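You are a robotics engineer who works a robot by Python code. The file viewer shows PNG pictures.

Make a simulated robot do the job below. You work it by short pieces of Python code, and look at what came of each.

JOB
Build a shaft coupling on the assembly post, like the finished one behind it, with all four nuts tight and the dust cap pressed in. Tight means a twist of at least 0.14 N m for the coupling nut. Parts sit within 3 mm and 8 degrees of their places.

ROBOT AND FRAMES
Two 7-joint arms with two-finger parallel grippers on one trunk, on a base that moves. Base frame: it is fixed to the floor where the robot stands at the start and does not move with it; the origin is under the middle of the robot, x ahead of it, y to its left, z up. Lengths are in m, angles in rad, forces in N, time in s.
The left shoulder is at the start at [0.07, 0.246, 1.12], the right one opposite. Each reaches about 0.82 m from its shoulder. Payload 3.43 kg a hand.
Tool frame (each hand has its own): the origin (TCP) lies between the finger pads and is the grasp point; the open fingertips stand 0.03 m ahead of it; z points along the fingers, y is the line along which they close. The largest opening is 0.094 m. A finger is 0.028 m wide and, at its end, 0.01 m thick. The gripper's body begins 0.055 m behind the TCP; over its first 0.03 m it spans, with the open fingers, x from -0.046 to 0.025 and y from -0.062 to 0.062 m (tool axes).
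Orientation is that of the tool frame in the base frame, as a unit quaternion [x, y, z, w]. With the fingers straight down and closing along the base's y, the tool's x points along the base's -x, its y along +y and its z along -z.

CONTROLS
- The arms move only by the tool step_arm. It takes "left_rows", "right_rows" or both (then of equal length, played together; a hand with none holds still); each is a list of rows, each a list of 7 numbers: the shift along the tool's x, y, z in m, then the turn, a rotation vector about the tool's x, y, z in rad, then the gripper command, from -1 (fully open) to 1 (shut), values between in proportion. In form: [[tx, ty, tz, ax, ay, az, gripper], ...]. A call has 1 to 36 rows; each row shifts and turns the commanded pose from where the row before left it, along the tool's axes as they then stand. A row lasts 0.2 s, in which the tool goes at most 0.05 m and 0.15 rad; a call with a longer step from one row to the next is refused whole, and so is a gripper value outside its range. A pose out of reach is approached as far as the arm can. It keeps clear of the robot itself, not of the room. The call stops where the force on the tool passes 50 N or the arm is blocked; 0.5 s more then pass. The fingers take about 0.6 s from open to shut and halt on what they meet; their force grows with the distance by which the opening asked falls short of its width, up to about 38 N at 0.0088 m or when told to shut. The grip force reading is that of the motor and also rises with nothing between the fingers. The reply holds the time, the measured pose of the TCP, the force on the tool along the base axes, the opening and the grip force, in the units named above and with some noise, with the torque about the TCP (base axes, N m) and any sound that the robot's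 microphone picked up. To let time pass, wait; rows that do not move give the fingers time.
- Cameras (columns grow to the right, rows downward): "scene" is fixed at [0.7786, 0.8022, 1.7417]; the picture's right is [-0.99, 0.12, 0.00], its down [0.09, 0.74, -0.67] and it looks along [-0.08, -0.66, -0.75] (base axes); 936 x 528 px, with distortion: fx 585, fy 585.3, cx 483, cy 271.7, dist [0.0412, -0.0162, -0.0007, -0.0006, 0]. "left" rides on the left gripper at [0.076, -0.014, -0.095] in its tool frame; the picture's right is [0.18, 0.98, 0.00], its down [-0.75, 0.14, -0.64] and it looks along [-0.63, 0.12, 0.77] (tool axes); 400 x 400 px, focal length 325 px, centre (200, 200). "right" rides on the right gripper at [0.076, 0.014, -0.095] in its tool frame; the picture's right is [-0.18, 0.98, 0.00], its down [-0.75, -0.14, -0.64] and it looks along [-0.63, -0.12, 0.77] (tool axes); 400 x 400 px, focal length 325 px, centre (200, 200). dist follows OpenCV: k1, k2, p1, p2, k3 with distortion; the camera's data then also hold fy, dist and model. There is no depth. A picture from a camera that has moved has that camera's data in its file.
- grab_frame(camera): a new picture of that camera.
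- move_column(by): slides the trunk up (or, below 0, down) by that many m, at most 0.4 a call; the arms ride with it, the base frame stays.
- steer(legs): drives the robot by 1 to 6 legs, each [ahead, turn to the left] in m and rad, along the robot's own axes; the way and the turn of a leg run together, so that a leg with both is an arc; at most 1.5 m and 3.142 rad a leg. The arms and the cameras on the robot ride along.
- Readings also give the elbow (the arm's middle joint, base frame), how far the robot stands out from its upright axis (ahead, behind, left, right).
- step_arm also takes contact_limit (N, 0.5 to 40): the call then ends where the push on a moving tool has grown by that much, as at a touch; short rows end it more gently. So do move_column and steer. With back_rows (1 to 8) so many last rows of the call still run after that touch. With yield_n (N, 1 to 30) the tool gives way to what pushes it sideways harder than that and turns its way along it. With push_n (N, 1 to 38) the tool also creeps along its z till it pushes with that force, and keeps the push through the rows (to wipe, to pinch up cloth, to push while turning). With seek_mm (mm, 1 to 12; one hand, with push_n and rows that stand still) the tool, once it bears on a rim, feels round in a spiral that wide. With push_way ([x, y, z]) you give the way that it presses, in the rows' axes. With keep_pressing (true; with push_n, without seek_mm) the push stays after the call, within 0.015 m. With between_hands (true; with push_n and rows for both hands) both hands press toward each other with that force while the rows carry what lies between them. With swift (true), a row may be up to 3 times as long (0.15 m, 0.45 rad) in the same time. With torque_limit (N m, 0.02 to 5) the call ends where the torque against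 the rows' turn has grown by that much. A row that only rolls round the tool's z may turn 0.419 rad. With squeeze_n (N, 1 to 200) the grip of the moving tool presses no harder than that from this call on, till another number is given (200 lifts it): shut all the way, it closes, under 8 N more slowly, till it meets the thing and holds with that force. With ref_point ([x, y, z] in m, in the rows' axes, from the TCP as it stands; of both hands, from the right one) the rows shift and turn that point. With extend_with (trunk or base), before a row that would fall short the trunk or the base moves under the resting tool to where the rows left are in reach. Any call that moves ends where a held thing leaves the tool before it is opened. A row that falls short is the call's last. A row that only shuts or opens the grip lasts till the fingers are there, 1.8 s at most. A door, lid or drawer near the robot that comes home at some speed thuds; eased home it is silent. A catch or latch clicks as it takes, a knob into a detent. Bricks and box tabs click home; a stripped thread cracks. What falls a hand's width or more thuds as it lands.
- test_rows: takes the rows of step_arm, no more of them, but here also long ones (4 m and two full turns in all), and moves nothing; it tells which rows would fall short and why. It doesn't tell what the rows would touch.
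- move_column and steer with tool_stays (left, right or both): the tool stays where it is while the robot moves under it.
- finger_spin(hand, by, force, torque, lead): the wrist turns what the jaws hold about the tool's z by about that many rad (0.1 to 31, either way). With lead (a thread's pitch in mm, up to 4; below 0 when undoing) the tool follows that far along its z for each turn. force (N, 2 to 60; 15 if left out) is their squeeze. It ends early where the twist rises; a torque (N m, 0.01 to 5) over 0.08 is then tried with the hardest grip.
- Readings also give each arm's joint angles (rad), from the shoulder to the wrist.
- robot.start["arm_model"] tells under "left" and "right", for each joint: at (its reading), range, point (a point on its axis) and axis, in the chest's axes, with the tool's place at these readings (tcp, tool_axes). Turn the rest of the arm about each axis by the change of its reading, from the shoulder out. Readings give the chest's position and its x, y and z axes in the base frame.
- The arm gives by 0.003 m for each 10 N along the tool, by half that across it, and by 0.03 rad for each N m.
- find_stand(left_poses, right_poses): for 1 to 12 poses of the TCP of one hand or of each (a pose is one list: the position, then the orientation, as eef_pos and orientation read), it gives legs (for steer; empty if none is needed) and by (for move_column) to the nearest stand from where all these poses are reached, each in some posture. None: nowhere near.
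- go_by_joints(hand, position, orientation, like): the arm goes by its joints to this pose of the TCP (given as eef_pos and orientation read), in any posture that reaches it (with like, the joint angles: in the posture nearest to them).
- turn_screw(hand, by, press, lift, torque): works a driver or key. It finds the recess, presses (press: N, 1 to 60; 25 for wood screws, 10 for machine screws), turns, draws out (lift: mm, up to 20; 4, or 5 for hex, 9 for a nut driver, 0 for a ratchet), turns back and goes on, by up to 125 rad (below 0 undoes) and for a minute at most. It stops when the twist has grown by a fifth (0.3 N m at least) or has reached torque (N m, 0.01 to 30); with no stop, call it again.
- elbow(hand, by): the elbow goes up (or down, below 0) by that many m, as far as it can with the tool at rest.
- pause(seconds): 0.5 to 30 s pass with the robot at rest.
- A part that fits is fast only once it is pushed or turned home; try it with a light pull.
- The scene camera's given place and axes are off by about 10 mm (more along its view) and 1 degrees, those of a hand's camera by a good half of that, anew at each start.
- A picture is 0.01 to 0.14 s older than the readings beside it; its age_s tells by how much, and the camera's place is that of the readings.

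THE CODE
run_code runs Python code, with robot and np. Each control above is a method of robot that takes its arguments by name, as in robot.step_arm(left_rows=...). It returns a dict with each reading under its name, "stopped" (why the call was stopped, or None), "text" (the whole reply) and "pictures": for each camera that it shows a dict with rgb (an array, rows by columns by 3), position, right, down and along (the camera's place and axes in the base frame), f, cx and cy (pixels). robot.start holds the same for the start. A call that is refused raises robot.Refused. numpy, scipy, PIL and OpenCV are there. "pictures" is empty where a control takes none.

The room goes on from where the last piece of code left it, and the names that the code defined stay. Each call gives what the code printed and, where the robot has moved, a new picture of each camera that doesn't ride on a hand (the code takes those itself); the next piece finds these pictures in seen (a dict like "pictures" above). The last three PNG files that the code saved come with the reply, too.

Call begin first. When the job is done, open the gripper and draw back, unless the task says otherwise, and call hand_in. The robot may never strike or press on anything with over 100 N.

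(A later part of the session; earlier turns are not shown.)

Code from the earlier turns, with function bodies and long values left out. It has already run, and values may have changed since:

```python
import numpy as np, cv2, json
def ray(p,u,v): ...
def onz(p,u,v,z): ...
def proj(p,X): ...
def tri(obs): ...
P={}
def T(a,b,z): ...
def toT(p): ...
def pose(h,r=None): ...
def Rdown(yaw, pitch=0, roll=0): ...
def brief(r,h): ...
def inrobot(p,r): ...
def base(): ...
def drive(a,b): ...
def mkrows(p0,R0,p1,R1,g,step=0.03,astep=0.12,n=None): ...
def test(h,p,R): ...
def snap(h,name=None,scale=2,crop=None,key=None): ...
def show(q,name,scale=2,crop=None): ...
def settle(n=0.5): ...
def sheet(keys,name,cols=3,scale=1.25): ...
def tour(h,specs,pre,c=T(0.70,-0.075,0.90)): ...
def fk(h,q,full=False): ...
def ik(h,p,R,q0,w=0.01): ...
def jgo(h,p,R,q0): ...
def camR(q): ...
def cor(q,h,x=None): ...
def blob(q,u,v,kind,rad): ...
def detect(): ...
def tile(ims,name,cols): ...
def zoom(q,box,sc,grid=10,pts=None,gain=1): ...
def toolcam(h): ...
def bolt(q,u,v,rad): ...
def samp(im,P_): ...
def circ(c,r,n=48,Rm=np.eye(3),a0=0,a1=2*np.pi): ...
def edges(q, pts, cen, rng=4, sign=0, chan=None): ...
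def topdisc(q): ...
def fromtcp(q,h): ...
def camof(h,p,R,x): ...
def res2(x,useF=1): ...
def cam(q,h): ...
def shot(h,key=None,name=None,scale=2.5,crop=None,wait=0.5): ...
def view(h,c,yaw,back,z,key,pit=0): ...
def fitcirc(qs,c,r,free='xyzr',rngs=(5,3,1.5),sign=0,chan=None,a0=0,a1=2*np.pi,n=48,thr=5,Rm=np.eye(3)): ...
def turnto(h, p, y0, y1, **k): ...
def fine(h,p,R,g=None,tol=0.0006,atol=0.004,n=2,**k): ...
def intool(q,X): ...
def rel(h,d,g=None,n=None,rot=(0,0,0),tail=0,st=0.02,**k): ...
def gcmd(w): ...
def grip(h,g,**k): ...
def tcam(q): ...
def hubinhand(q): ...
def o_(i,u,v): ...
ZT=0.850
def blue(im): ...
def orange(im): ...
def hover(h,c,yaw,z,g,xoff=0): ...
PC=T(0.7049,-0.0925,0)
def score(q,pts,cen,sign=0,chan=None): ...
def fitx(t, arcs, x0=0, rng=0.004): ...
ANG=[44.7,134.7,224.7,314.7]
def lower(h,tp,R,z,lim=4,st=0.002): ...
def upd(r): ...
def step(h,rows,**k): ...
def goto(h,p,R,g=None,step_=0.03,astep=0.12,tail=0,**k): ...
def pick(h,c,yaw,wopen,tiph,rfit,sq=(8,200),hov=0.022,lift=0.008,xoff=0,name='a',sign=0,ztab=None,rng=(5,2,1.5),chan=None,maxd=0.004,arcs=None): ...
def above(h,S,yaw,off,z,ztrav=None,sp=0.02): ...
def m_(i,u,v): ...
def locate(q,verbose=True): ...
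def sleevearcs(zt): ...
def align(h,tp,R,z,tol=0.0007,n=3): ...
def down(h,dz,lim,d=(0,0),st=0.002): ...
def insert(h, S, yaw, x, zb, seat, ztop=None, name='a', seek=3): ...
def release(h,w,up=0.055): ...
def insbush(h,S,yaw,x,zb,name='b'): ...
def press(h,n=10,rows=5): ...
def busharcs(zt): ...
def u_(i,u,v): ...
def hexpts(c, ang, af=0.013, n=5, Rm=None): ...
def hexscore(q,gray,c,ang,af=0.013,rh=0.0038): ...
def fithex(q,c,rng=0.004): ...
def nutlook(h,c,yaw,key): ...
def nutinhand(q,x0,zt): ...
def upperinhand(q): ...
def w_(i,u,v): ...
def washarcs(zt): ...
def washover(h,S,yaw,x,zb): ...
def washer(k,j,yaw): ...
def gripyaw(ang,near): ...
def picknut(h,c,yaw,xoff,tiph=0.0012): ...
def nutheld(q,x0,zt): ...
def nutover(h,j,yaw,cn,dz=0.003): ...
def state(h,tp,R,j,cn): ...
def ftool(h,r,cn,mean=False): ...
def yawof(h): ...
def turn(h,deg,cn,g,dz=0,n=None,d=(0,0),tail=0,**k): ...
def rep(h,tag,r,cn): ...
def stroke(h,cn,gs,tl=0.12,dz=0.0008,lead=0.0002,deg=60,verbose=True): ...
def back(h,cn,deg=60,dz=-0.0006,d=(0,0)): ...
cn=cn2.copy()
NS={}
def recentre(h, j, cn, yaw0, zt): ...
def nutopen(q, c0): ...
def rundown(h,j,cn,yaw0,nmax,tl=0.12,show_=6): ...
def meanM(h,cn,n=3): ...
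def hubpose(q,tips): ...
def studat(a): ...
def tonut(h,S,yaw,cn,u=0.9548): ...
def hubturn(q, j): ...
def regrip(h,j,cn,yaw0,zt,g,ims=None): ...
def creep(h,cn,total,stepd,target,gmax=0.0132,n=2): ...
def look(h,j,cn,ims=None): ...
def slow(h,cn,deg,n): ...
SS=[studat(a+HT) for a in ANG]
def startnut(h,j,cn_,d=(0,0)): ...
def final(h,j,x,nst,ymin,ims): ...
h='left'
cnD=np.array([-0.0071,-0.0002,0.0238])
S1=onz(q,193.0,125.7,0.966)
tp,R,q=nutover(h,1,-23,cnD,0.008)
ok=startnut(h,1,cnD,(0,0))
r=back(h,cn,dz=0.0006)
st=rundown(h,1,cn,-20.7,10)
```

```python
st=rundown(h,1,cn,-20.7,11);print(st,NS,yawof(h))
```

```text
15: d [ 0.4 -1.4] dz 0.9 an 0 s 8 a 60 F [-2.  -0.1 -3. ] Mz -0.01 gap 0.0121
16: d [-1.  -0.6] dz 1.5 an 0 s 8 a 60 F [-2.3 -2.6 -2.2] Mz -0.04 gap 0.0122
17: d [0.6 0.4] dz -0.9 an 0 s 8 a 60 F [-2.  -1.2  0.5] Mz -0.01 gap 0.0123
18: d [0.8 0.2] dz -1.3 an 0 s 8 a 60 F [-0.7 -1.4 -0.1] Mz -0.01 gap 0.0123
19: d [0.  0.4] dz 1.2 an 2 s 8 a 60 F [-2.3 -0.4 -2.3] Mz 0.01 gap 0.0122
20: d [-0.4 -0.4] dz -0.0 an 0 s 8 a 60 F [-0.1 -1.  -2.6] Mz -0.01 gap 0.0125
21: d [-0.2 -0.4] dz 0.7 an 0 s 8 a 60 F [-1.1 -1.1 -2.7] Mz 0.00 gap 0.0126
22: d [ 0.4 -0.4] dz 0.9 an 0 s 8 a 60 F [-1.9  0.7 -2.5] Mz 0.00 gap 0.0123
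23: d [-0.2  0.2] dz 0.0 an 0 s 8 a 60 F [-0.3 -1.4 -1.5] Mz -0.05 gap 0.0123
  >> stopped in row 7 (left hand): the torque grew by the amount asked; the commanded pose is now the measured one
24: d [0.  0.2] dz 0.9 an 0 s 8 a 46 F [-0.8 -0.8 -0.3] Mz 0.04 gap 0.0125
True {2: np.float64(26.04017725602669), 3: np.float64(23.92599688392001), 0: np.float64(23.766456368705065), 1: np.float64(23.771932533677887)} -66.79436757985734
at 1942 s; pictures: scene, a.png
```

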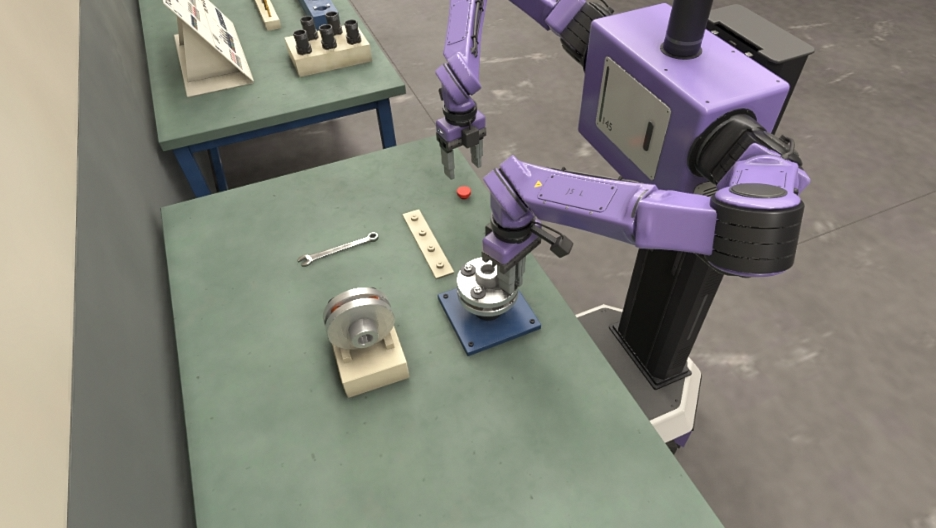

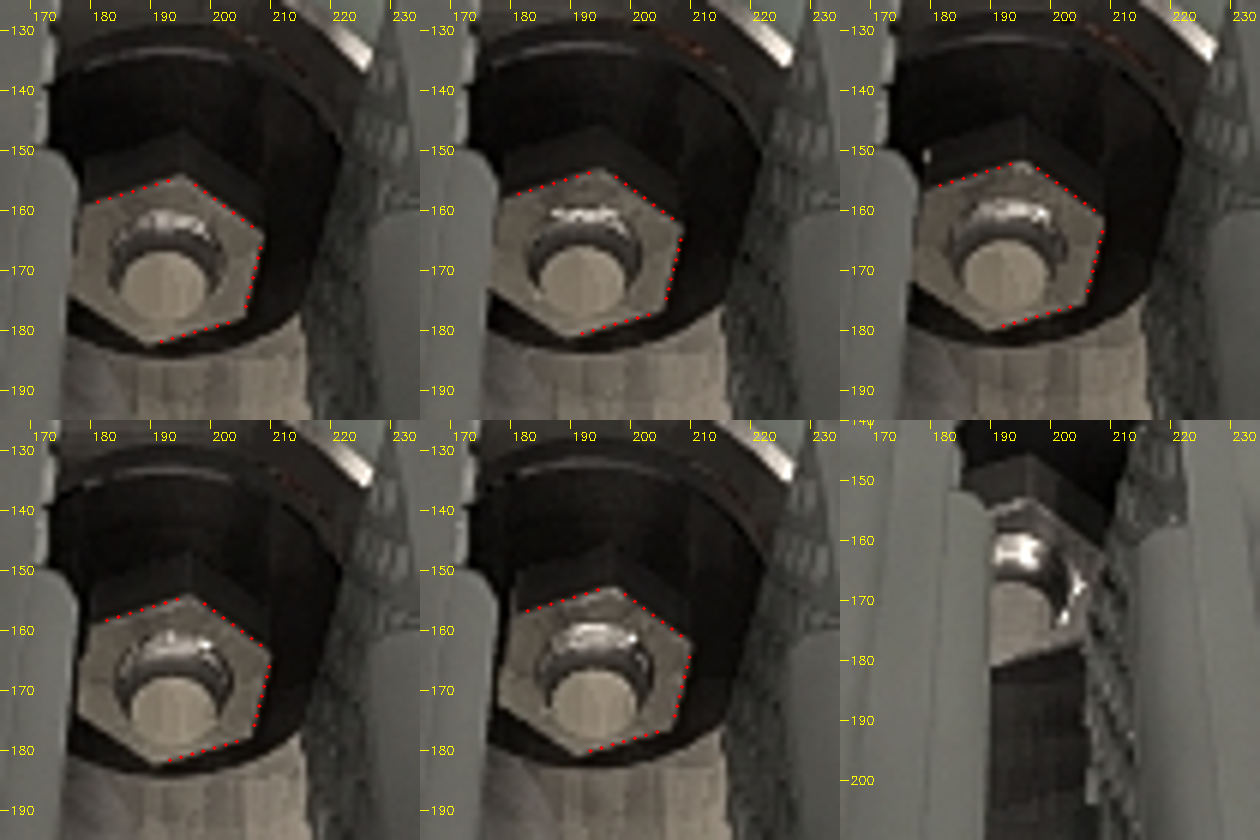

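```python
grip(h,1,squeeze_n=200)
print(creep(h,cn,15,7.5,0.2))
r=back(h,cn,deg=60,dz=-0.0003,d=(0,0))
cm=np.array([-0.0055,0,0.0238]);ims=[]
c_=regrip(h,1,cm,248,0.9872,1,ims);cm=np.array([c_[0],0,0.0238]);print(pose(h)[0])
grip(h,1,squeeze_n=200)
print(creep(h,cm,60,10,0.17))
tile(ims,'a',2)
```

```text
yaw -73.9 [ 0.4  1.1 -0.5] [-0.004  0.024 -0.017] first -0.13 0.0121 37.3
  yaw -81.6 [ 0.3  0.6 -0.4] [-0.016 -0.004 -0.04 ] first -0.16 0.0121 38.3
(15.0, False)
regrip d [-1.2  0.2] dz -0.5 an 0 hub turn -4.2 yaw -21.6
[0.6605 0.1403 0.9865]
  yaw -31.5 [ 0.4  0.7 -0.5] [ 0.035 -0.026 -0.07 ] first -0.17 0.0121 38.1
  yaw -41.3 [ 0.3  1.1 -0.6] [ 0.003 -0.003 -0.038] first -0.15 0.0121 38.1
  yaw -51.5 [ 3.2  0.2 -0.5] [-0.027  0.014 -0.063] first -0.17 0.0121 38.3
  yaw -61.3 [ 0.1  1.3 -0.5] [ 0.041  0.028 -0.066] first -0.16 0.0122 38.2
  yaw -71.4 [ 0.4  0.9 -0.5] [-0.024  0.02  -0.094] first -0.19 0.0122 38.5
  yaw -81.1 [ 0.3  0.9 -0.5] [ 0.036  0.051 -0.094] first -0.30 0.0122 37.8
(60, False)
at 1964 s; pictures: scene, a.png
```

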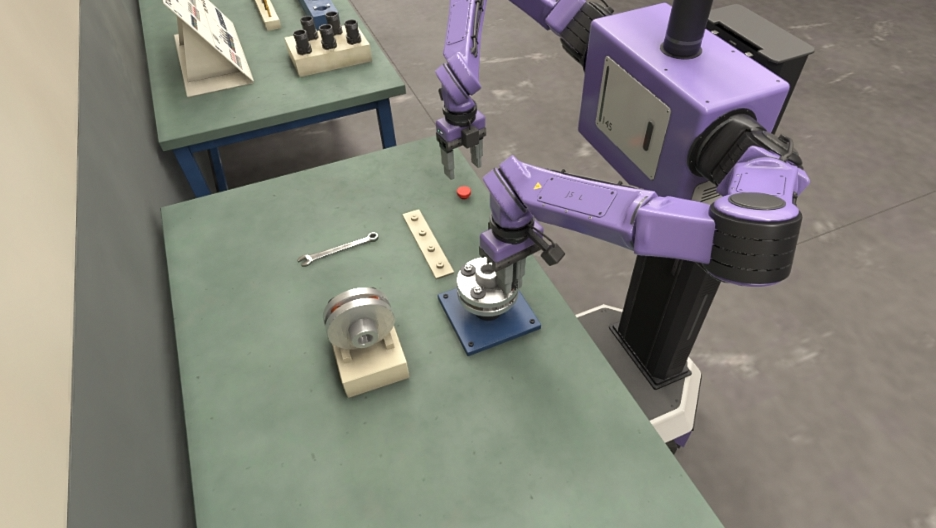

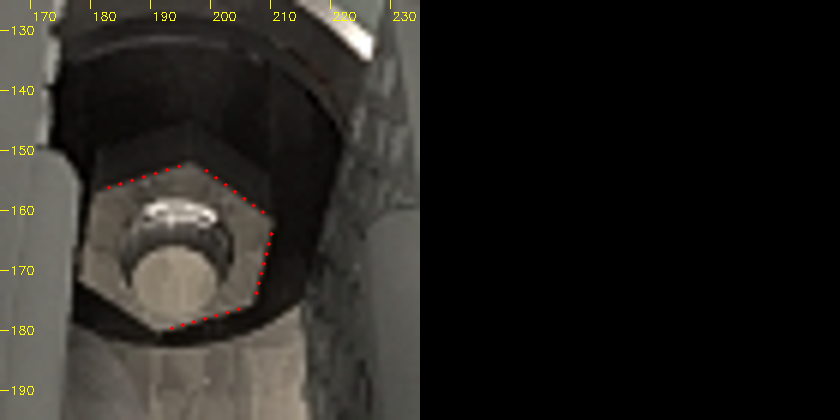

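```python
r=back(h,cm,deg=62,dz=-0.0002)
cm=np.array([-0.005,0,0.0238]);ims=[]
c_=regrip(h,1,cm,250,0.9869,1,ims);cm=np.array([c_[0],0,0.0238]);print(pose(h)[0])
grip(h,1,squeeze_n=200)
print(creep(h,cm,30,5,0.19,gmax=0.0127))
r=back(h,cm,deg=5,dz=0)
c_,an_,hub_=look(h,1,cm,ims)
tile(ims,'a',2)
```

```text
regrip d [-1.  -0.2] dz -0.5 an 0 hub turn -5.1 yaw -19.7
[0.662  0.1403 0.9862]
  yaw -24.6 [ 0.5  0.5 -0.4] [ 0.018 -0.002 -0.117] first -0.25 0.0126 37.6
  yaw -29.5 [1.3 1.5 2.1] [ 0.048  0.053 -0.1  ] first -0.13 0.0126 38.5
  yaw -34.6 [ 1.1 -0.6  2.8] [ 0.019 -0.    -0.124] first -0.30 0.0121 37.7
  yaw -39.4 [-0.2  2.9  0. ] [ 0.053  0.059 -0.127] first -0.28 0.012 37.3
  yaw -44.3 [1.6 2.6 0.4] [ 0.063  0.028 -0.164] first -0.28 0.012 38.4
  yaw -49.4 [-0.   2.9  0. ] [ 0.031 -0.006 -0.143] first -0.20 0.0121 37.8
(30, False)
nut [-6.  1. 24.] an 0 s 7 hub -5.2 flats at yaw -44.8 rel. to hub -39.5
at 1983 s; pictures: scene, a.png
```

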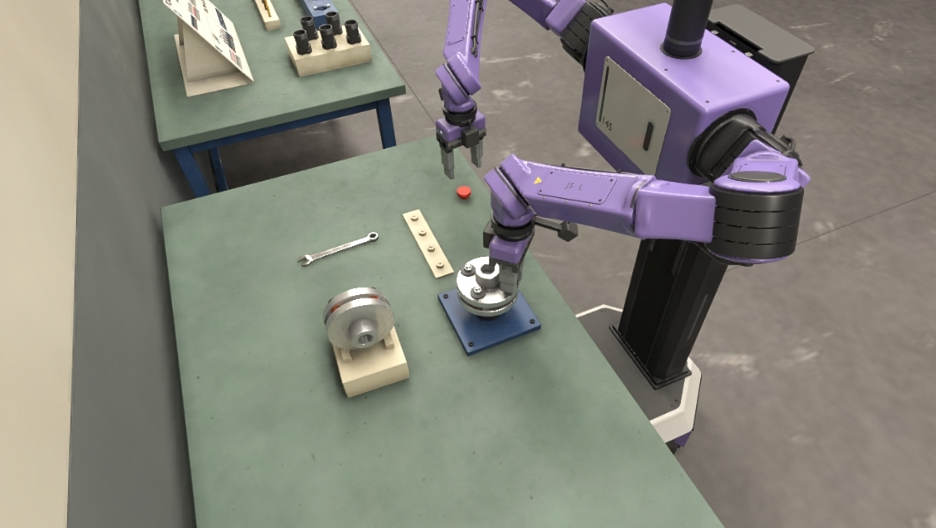

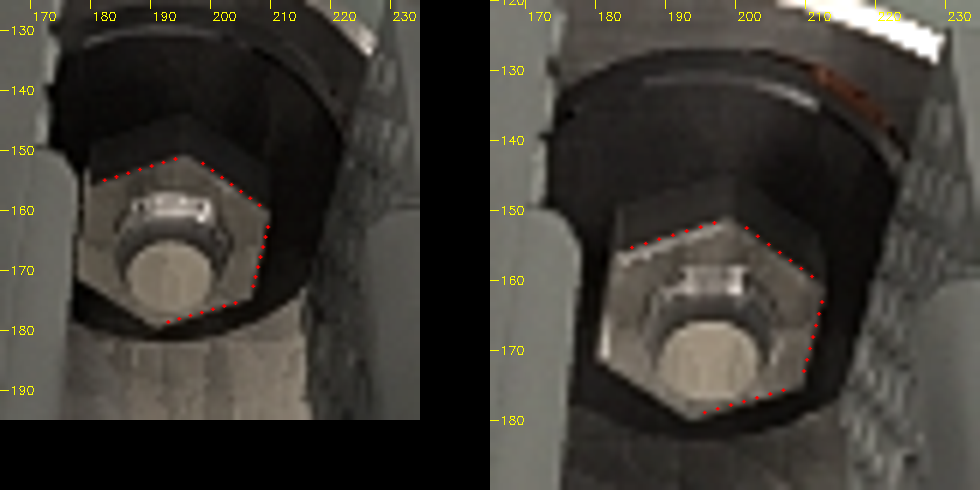

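```python
rel(h,[-0.0035,0.0006,0.0],n=2,tail=1)
ims=[];final(h,1,-0.0022,5,-73,ims);final(h,1,-0.0028,4,-73,ims);tile(ims,'a',4)
```

```text
regrip d [-0.8 -0.2] dz 0.2 an 0 hub turn -5.5 yaw -44.8
[0.6671 0.1407 0.9875]
  yaw -48.2 [-0.6 -1.8 -2.6] [-0.017 -0.033 -0.112] first -0.31 0.012
  yaw -51.3 [ 0.9 -2.9 -2.7] [-0.007 -0.003 -0.112] first -0.26 0.0122
  yaw -55.2 [ 2.5 -1.3 -0.6] [-0.    -0.032 -0.17 ] first -0.22 0.0122
  yaw -58.7 [ 0.1  0.  -0.4] [ 0.008  0.001 -0.187] first -0.25 0.0122
  yaw -61.9 [ 0.5 -0.1 -0.3] [ 0.044  0.021 -0.197] first -0.27 0.0123
nut [-2.6 -0.2 24.3] an 2 s 8 hub -5.0 flats at yaw -58.4 rel. to hub -53.4
regrip d [ 0.2 -0.2] dz 0.2 an 2 hub turn -5.0 yaw -56.4
[0.6654 0.1409 0.9871]
  yaw -59.6 [ 2.8 -1.5 -0.4] [-0.062 -0.046 -0.131] first -0.26 0.012
  yaw -62.9 [ 0.1 -0.5 -0.4] [-0.053 -0.023 -0.158] first -0.28 0.0121
  yaw -66.5 [ 0.2 -0.2 -0.6] [-0.027 -0.02  -0.161] first -0.26 0.0125
  yaw -69.9 [ 0.2 -0.3 -0.5] [-0.031 -0.025 -0.211] first -0.34 0.0126
nut [-2.2 -0.8 24. ] an 2 s 8 hub -5.0 flats at yaw -66.1 rel. to hub -61.1
at 2015 s; pictures: scene, a.png
```

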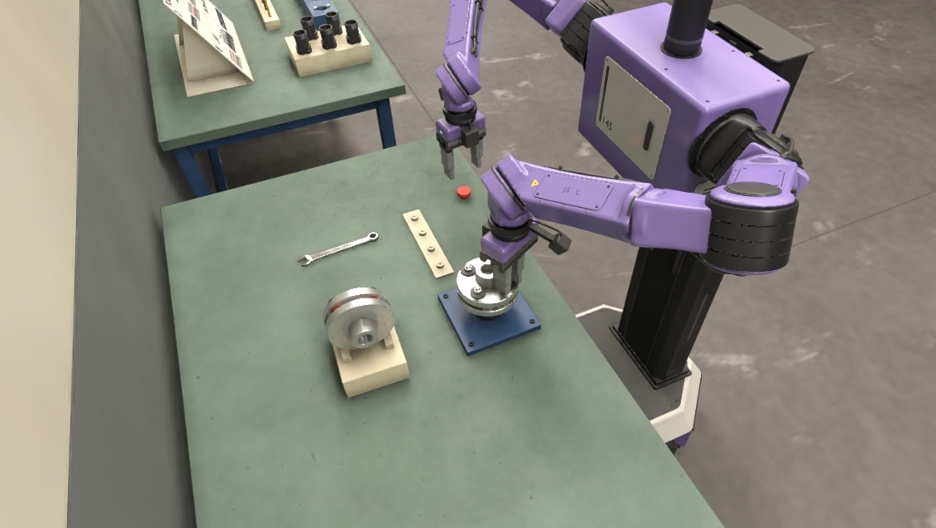

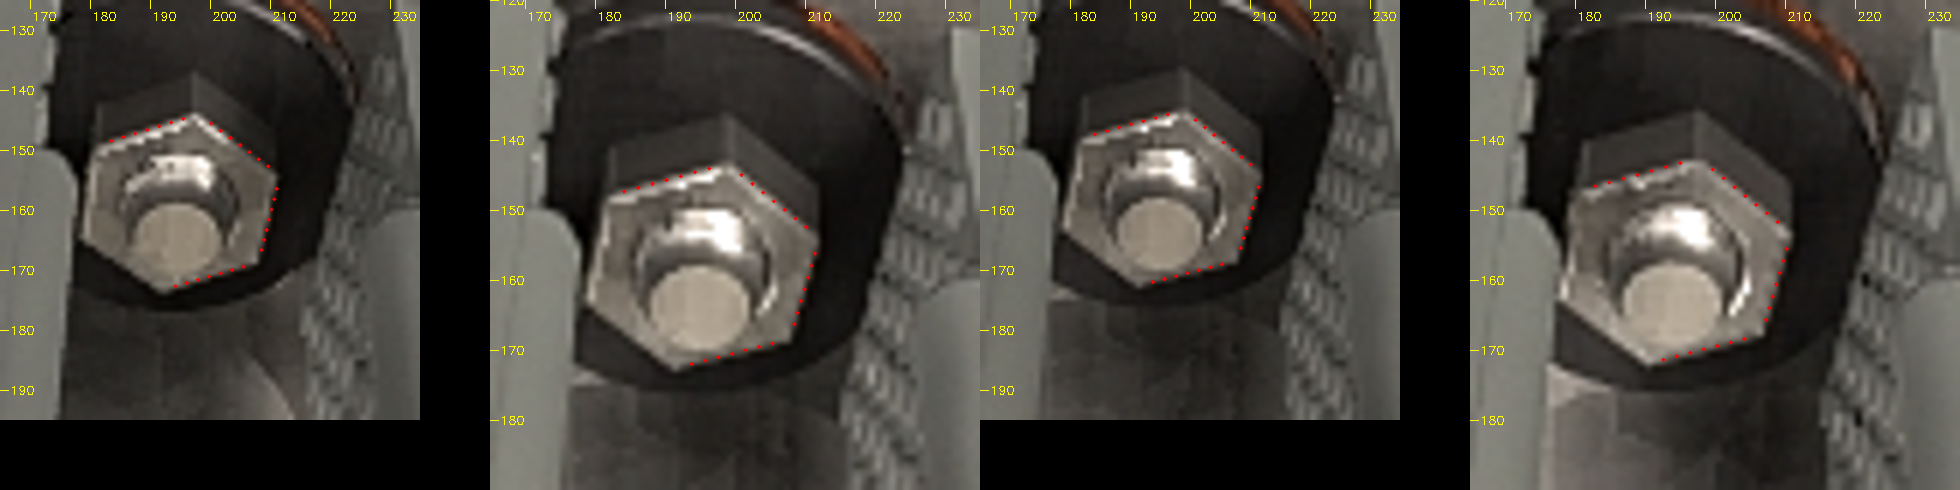

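```python
rel(h,[0,0,-0.05],st=0.008)
grip(h,-1)
q1=locate(view(h,PC,-90+0,0.035,1.04,'top1'),False)
tips=[proj(q1,circ(studat(a-5.3),0.003,10)) for a in ANG]
tile([zoom(q1,(70,30,330,290),4.5,20,tips)],'a',1)
```

```text
at 2020 s; pictures: scene, a.png
```

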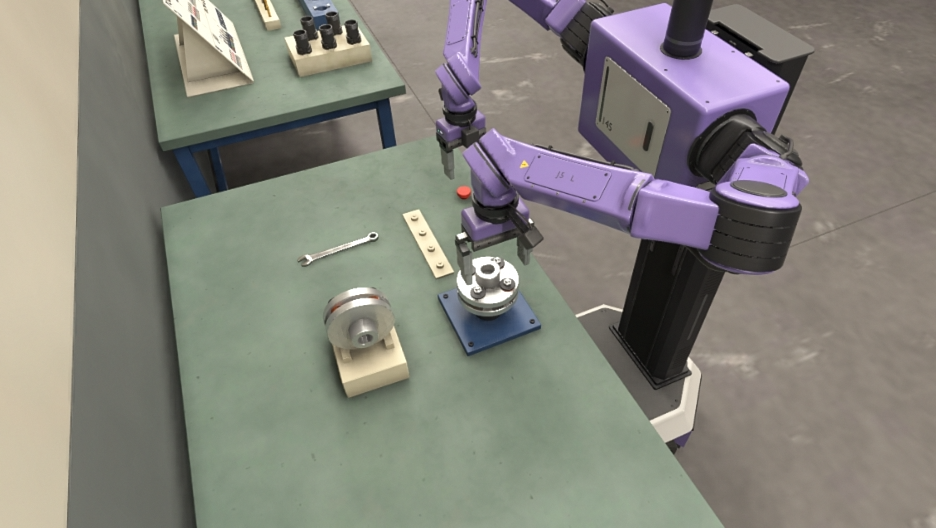

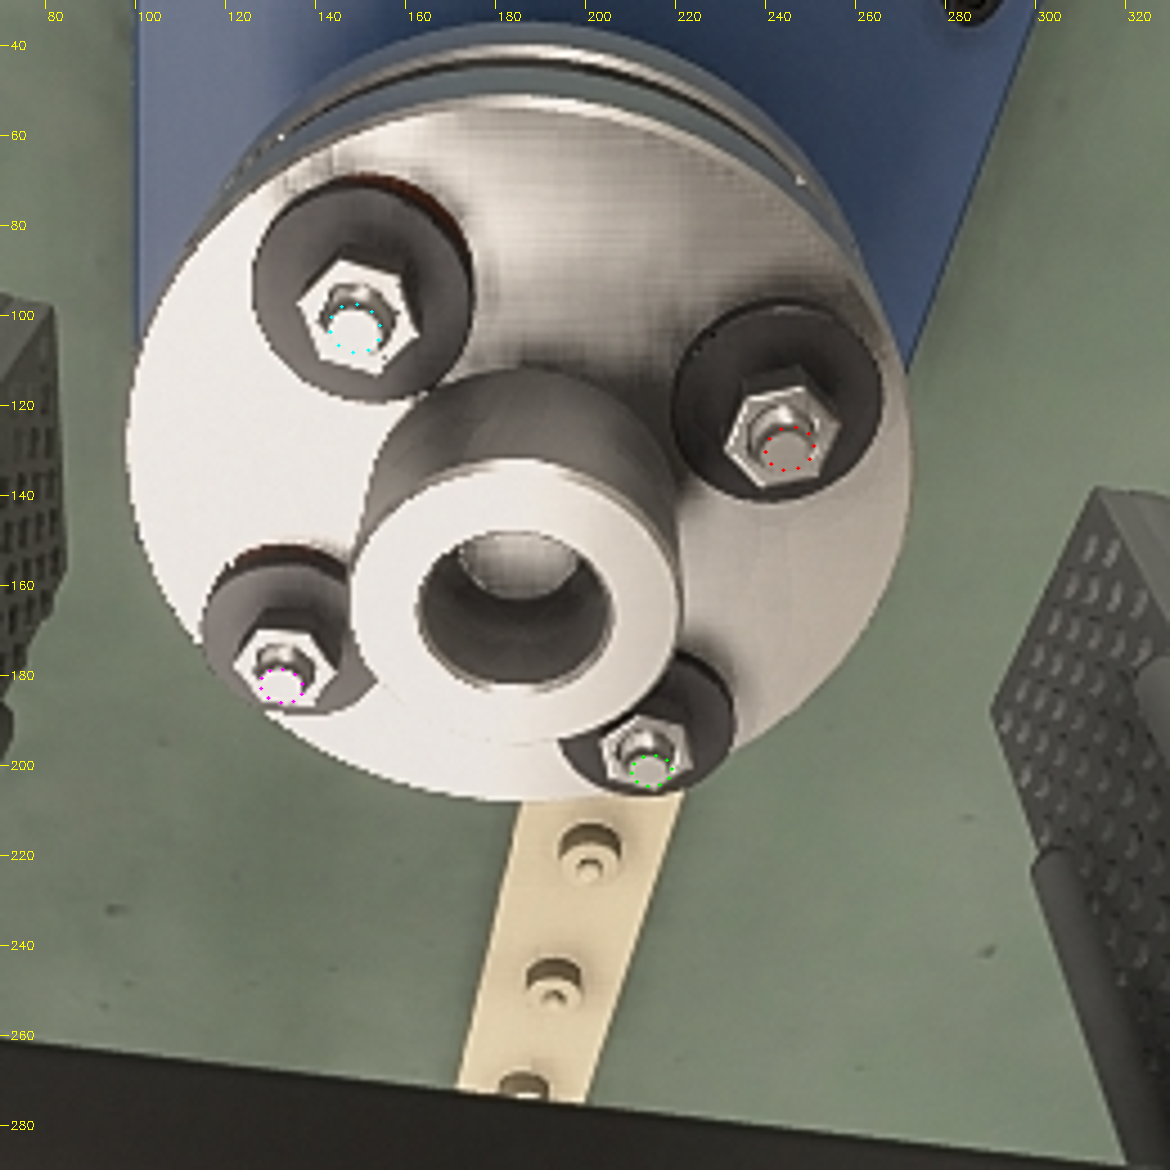

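```python
cb,rb,eb=fitcirc([q1],PC+[0,0,0.9755],0.022,'xy',rngs=(3,1.5,1),sign=0);print(toT(cb),toT(PC),rb,eb)
R=Rdown(-95.6)
goto(h,PC+[0,0,1.03],R,g=gcmd(0.058))
goto(h,PC+[0,0,1.012],R,step_=0.005)
q,d=align(h,PC.copy(),R,1.012,tol=0.0007,n=3)
z,st=down(h,q['tcp'][0][2]-0.990,3)
q=locate(shot(h),False);print(intool(q,PC+[0,0,0.9755]))
tile([zoom(q,(50,0,350,300),3,0,[proj(q,circ(PC+[0,0,0.9755],0.022,24))])],'a',1)
```

```text
[ 0.7053 -0.0923  0.9755] [ 0.7049 -0.0925  0.    ] 0.022 0.0
align [-1.9  0.1  0.3] tilt [ 0. -3.]
align [ 1.  -0.2  0.3] tilt [ 0. -3.]
align [-0.6 -1.6  0.3] tilt [ 3. -3.]
align [-0.6  0.1  0.1] tilt [ 3. -3.]
down: z 0.9892 stop False F [-0.28, -0.16, 0.22] gap 0.0581
[0.0006 0.0016 0.0138]
at 2029 s; pictures: scene, a.png
```

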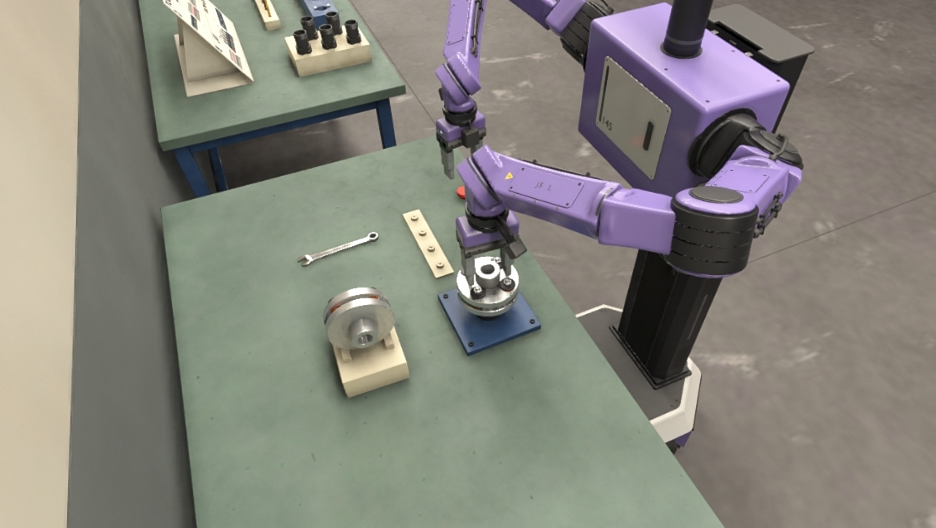

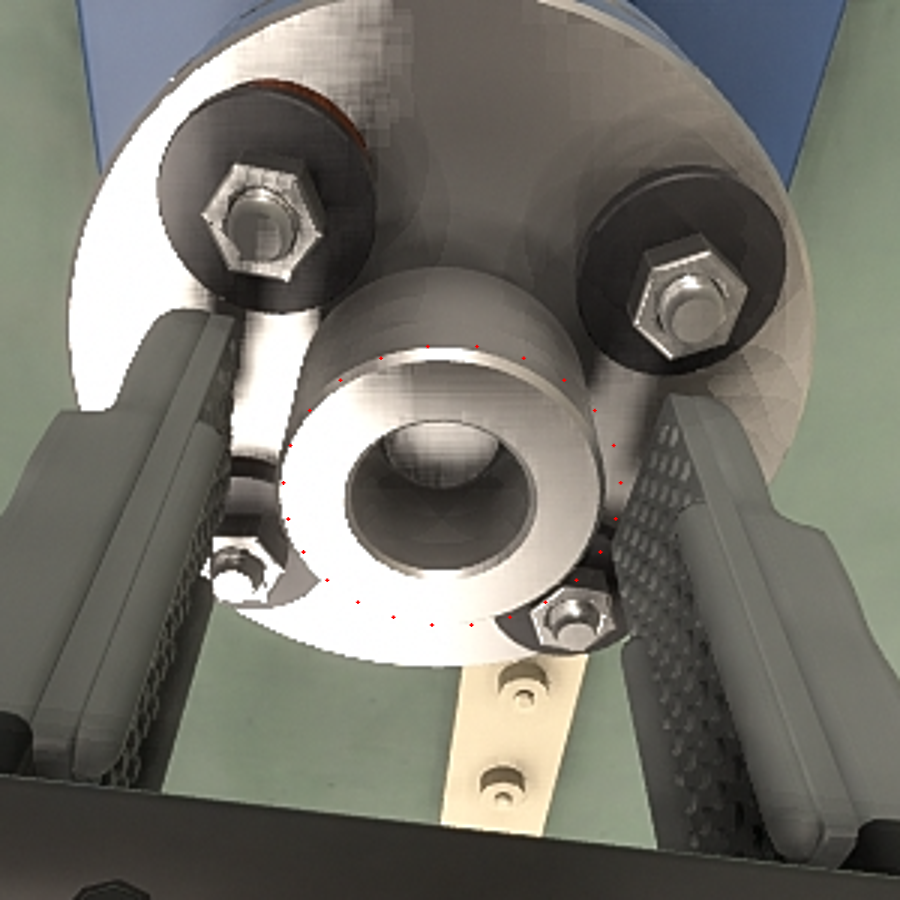

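```python
r=grip(h,1,squeeze_n=15);brief(r,h)
r=turn(h,-5.5,[0,0,0.02],1,n=5,tail=1,torque_limit=0.35);brief(r,h)
grip(h,gcmd(0.058),squeeze_n=200);rel(h,[0,0,-0.05],st=0.008)
grip(h,-1)
q1=locate(view(h,PC,-90+0,0.035,1.04,'top2'),False)
tips=[proj(q1,circ(studat(a),0.003,10)) for a in ANG]
tile([zoom(q1,(70,30,330,290),4.5,20,tips)],'a',1)
```

```text
left t 2030.9 T [ 0.7035 -0.0931  0.989 ] z [-0.0006  0.0056 -1.    ] yaw -95.5 F [-0.8, -0.8, -0.5] M [-0.02, 0.0, 0.01] gap 0.0435 gf 15.3 stop None
left t 2032.2 T [ 0.7031 -0.093   0.989 ] z [-0.0008  0.0056 -1.    ] yaw -90.5 F [0.1, 0.7, -0.3] M [0.01, 0.03, -0.08] gap 0.0435 gf 14.7 stop None
at 2038 s; pictures: scene, a.png
```

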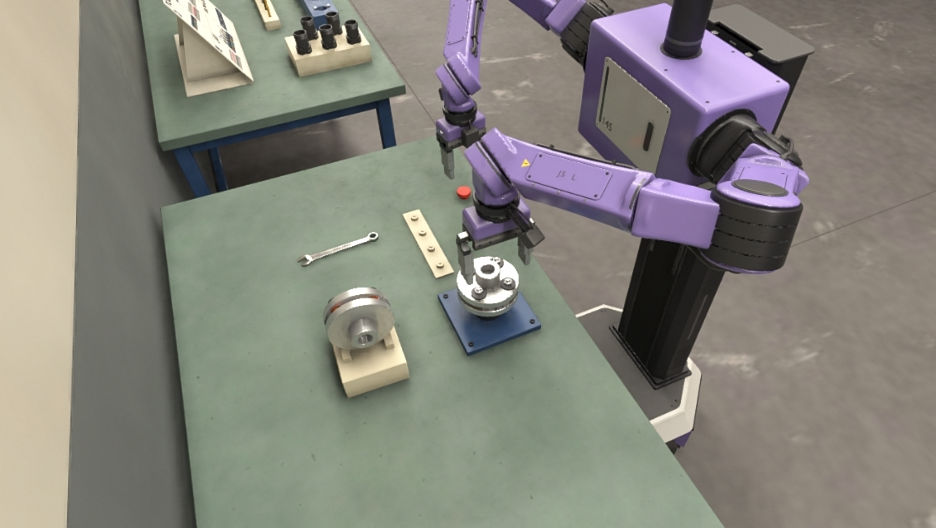

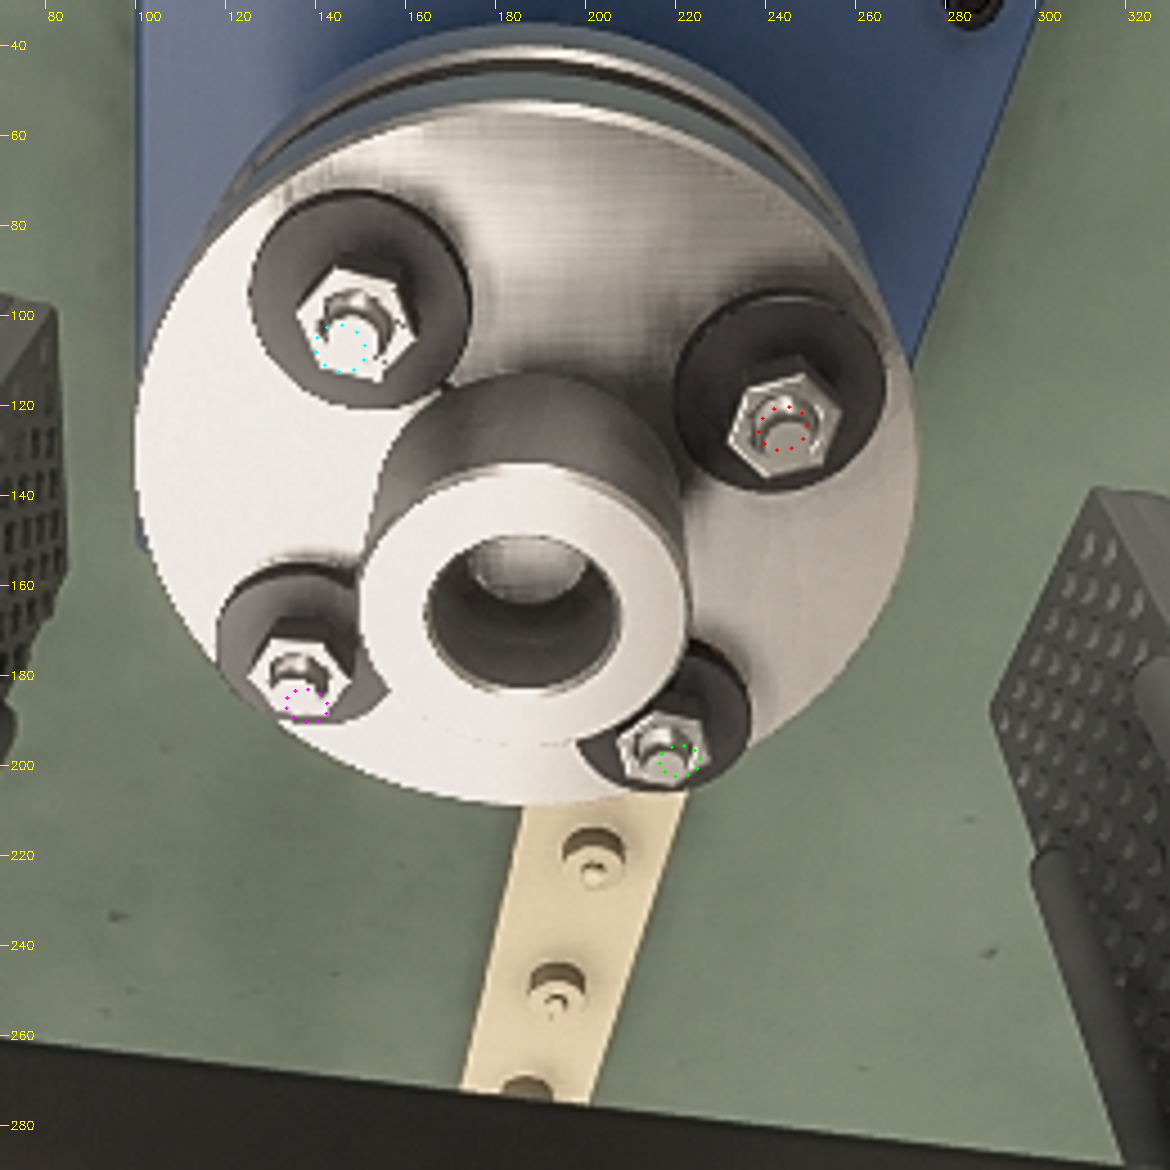

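```python
a_now=hubpose(q1,[(148.3,104.8),(244.7,126.6),(217.8,200.2),(135.6,184.2)]);print(a_now-44.7)
cb,rb,eb=fitcirc([q1],PC+[0,0,0.9755],0.0215,'xy',rngs=(3,1.5,1),sign=0);print(toT(cb))
def toboss(h,yaw):
    R=Rdown(yaw)
    goto(h,PC+[0,0,1.03],R,g=gcmd(0.058))
    goto(h,PC+[0,0,1.012],R,step_=0.005)
    q,d=align(h,PC.copy(),R,1.012,tol=0.0008,n=3)
    z,st=down(h,q['tcp'][0][2]-0.990,3)
    q=locate(shot(h),False);print(intool(q,PC+[0,0,0.9755]));return q
q=toboss(h,-92)
r=grip(h,1,squeeze_n=15);brief(r,h)
r=turn(h,-3.0,[0,0,0.02],1,n=3,tail=1,torque_limit=0.35);brief(r,h)
r=turn(h,1.2,[0,0,0.02],1,n=1,tail=1);brief(r,h)
grip(h,gcmd(0.058),squeeze_n=200);rel(h,[0,0,-0.05],st=0.008)
grip(h,-1)
q1=locate(view(h,PC,-90+0,0.035,1.04,'top3'),False)
tips=[proj(q1,circ(studat(a),0.003,10)) for a in ANG]
tile([zoom(q1,(70,30,330,290),4.5,20,tips+[proj(q1,circ(PC+[0,0,0.9755],0.012,16)),proj(q1,circ(PC+[0,0,0.9755],0.021,16))])],'a',1)
```

```text
[ 0.7044 -0.0921  0.966 ] [41.4 42.4 41.4 41.8]
-2.9282436676856065
[ 0.7045 -0.0936  0.9755]
align [-0.3  0.3 -1.1] tilt [-2. -3.]
down: z 0.9904 stop False F [-0.1, 0.2, -0.08] gap 0.0575
[ 0.0016 -0.0011  0.015 ]
left t 2046.2 T [ 0.7052 -0.0932  0.9902] z [ 0.0005  0.0072 -1.    ] yaw -92.1 F [-0.3, 0.2, 1.5] M [0.03, 0.01, -0.02] gap 0.0437 gf 15.4 stop None
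left t 2047.1 T [ 0.705  -0.0933  0.9902] z [-0.0009  0.0056 -1.    ] yaw -89.3 F [0.5, 0.0, 0.1] M [-0.03, 0.02, -0.1] gap 0.0437 gf 14.9 stop None
left t 2047.7 T [ 0.7051 -0.0933  0.9902] z [-0.0008  0.0056 -1.    ] yaw -90.1 F [-0.1, -0.1, -0.2] M [0.0, 0.01, 0.02] gap 0.0437 gf 15.0 stop None
at 2053 s; pictures: scene, a.png
```

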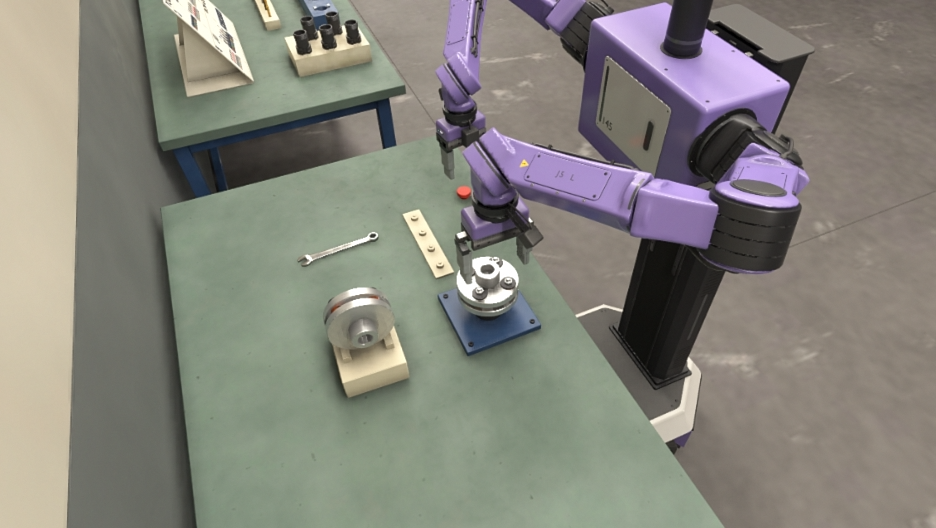

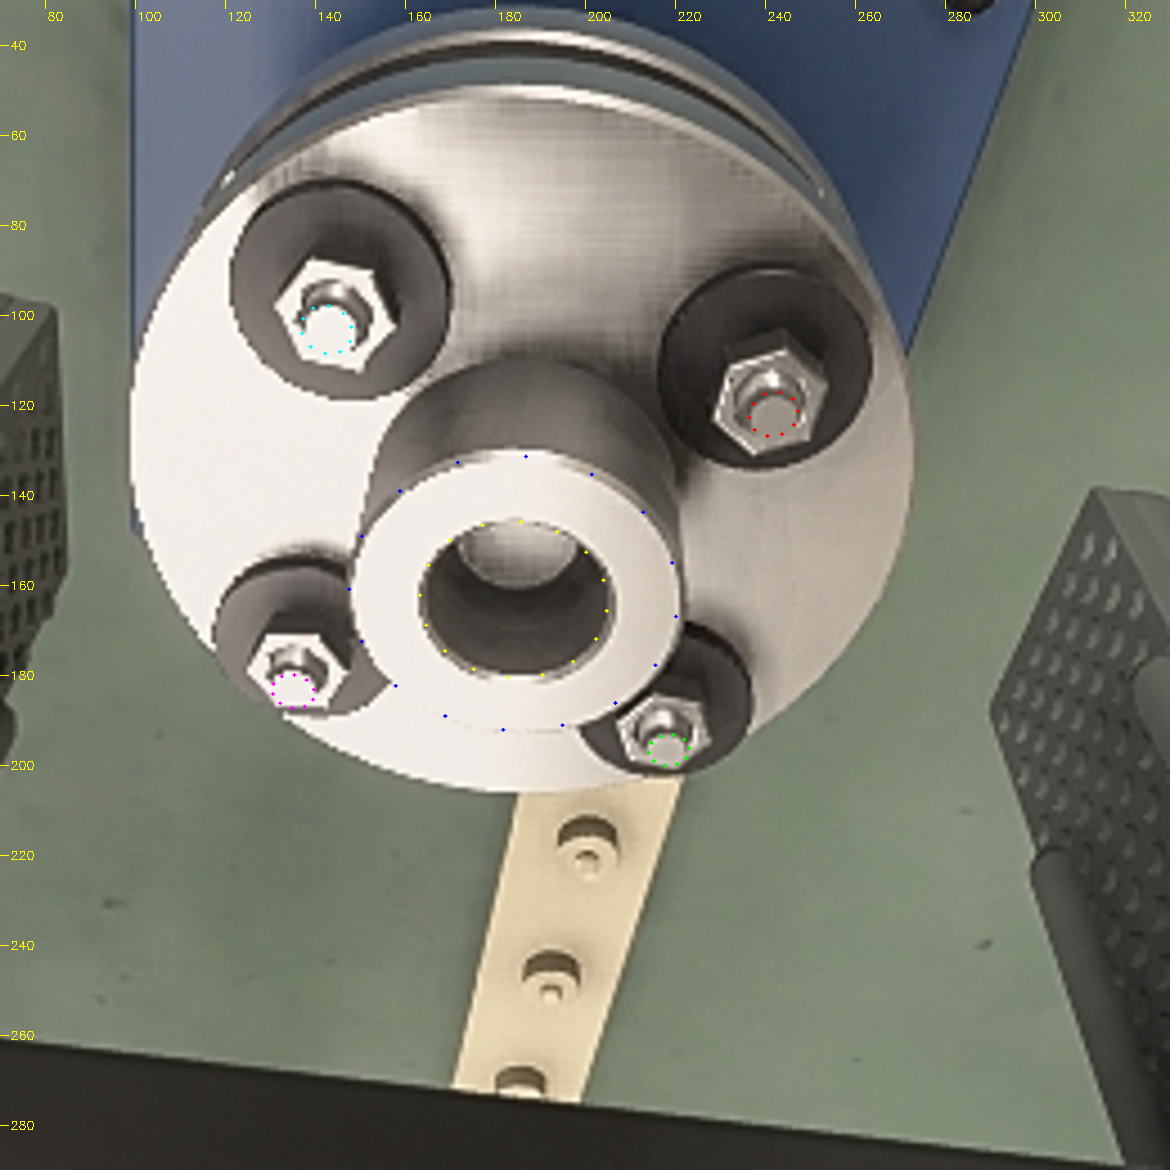

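```python
for j in range(4): SS[j]=studat(ANG[j])
cbo,rbo,e_=fitcirc([q1],PC+[0,0,0.9755],0.012,'xyr',rngs=(2,1.5,1),sign=0);print(toT(cbo),rbo)
goto('left',T(0.68,0.05,1.06),Rdown(-70),step_=0.03)
goto('left',T(0.66,0.24,1.06),Rdown(-45),step_=0.03)
h='right'
grip(h,-1)
qa=view(h,P['cap'],100,0.0,0.93,'cap2')
qb=view(h,P['cap'],100,0.075,0.915,'cap3')
qc2=view(h,P['cap'],160,0.06,0.92,'cap4')
ims=[]
for q in (qa,qb,qc2):
    u,v=proj(q,P['cap'])[0];ims.append(zoom(q,(u-50,v-55,u+50,v+45),6,10,[proj(q,circ(P['cap'],0.016,16))]))
tile(ims,'a',3);print(toT(P['cap']))
```

```text
[ 0.7051 -0.092   0.9755] 0.012063618895025694
[ 0.6106 -0.4302  0.868 ]
at 2063 s; pictures: scene, a.png
```

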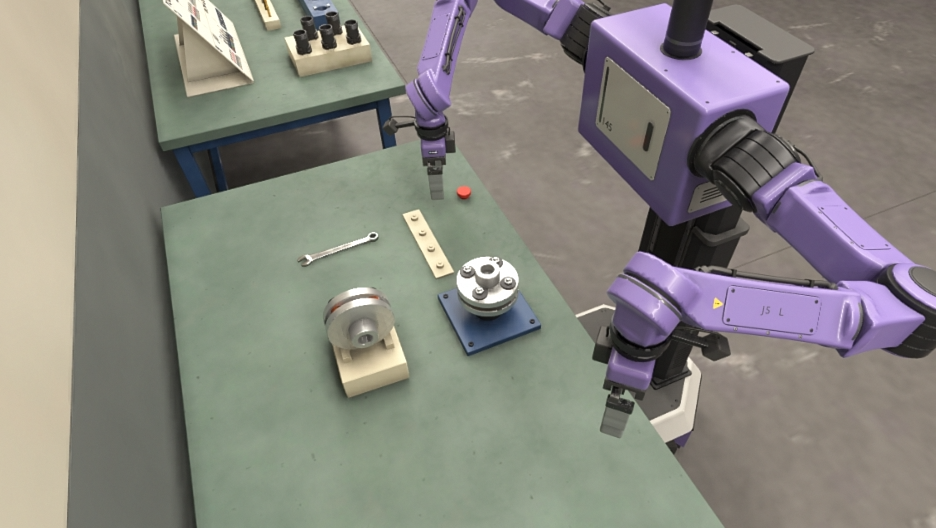

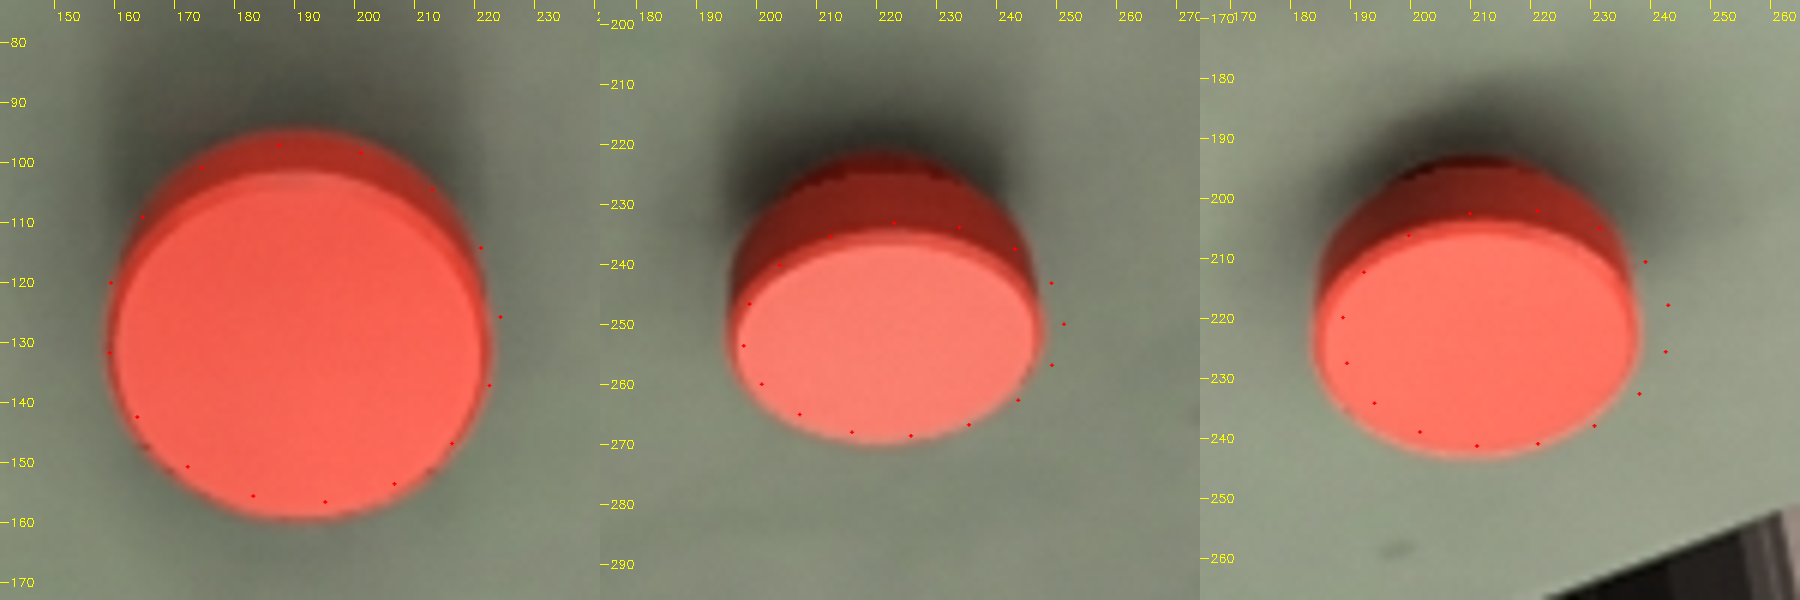

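```python
from scipy.optimize import least_squares
# outline points read from the pictures: (view, u, v) on the flat top face's edge
obs=[(qa,[(160,131),(221,131),(190,104),(190,159.3)]),(qb,[(197,252.5),(246.3,252.5),(221.5,236.8),(221,269.6)]),(qc2,[(185.7,223.5),(236.5,223.5),(211.5,205.7),(210.5,243.2)])]
def res(x):
    o=[]
    for q,pp in obs:
        for u,v in pp: w=onz(q,u,v,x[2]);o.append((np.hypot(*(w[:2]-x[:2]))-x[3])*1000)
    return o
so=least_squares(res,np.r_[P['cap'],0.015],x_scale=0.001);print(toT(so.x[:3]),so.x[3],np.round(so.fun,1))
capc=so.x[:3].copy()
ims=[]
for q in (qa,qb,qc2):
    u,v=proj(q,capc)[0];ims.append(zoom(q,(u-50,v-55,u+50,v+45),6,10,[proj(q,circ(capc,so.x[3],24)),proj(q,circ(capc-[0,0,0.009],0.016,24)),proj(q,circ(np.r_[capc[:2],ZT],0.012,24))]))
tile(ims,'a',3)
```

```text
[ 0.6113 -0.4278  0.8684] 0.015020427571782131 [-0.2  0.1  0.2 -0.1  0.9 -1.1  0.8 -0.9  0.2 -0.6 -0.9  1.5]
at 2063 s; pictures: a.png
```

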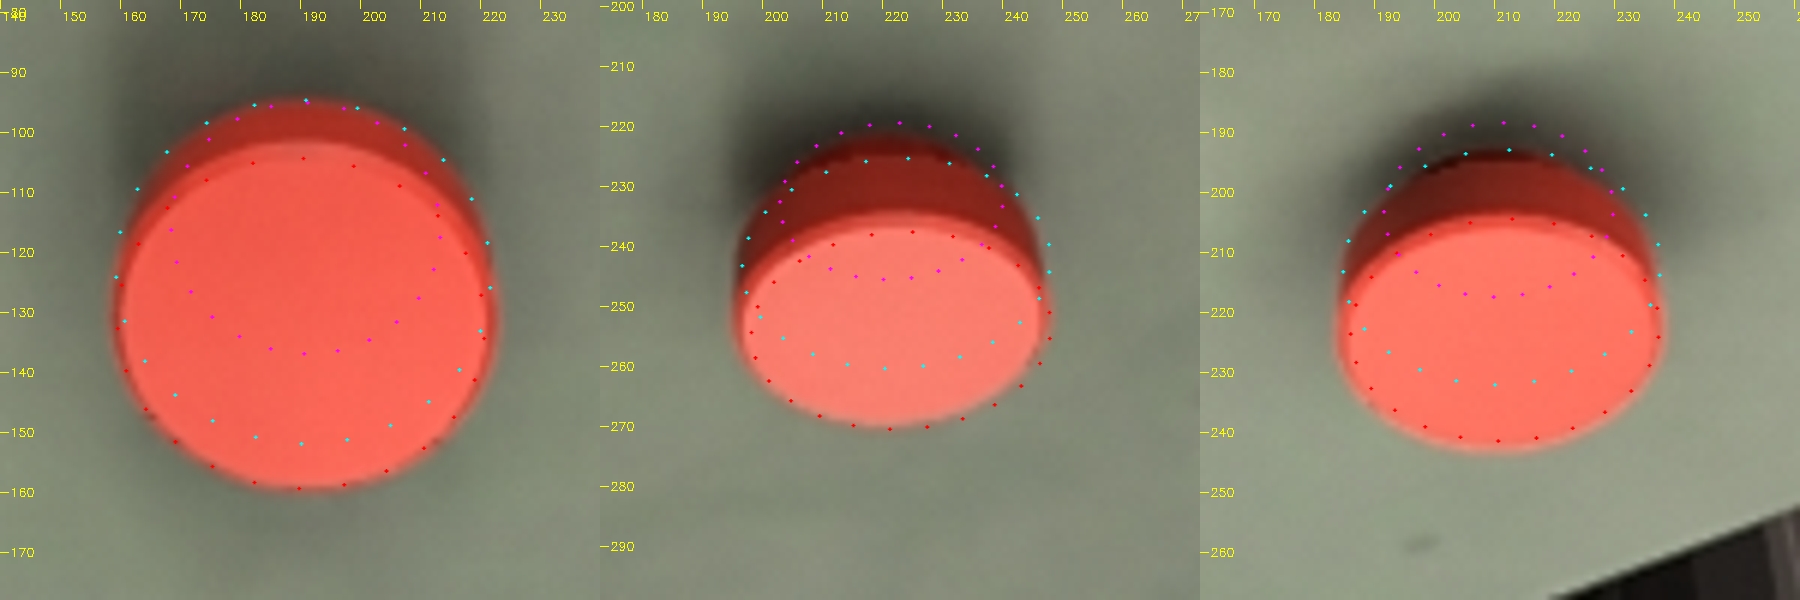

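```python
def redfit(t,c0,r=0.016):
    # outline of the red head in the tool frame: far edge of the top face, near edge of the head's underside
    rgb=t['rgb'].astype(float);red=(rgb[...,0]-rgb[...,1])/(rgb[...,0]+rgb[...,1]+20)
    return red
capc=T(0.6113,-0.4278,0.868)
goto(h,np.r_[pose(h)[0][:2],0.94],pose(h)[1])
goto(h,np.r_[capc[:2],0.94],Rdown(90),g=gcmd(0.05))
hover(h,capc,90,0.915,gcmd(0.05))
q=shot(h,'cap5');cc,r_,e_=fitcirc([q],capc,0.015,'xy',rngs=(4,2,1.5),sign=0,a0=0,a1=2*np.pi);print(toT(cc),e_)
u,v=proj(q,capc)[0];tile([zoom(q,(u-50,v-55,u+50,v+45),8,10,[proj(q,circ(capc,0.015,24)),proj(q,circ(cc,0.015,24))])],'a',1)
```

```text
[ 0.6114 -0.4284  0.868 ] 0.04906638427837082
at 2069 s; pictures: scene, a.png
```

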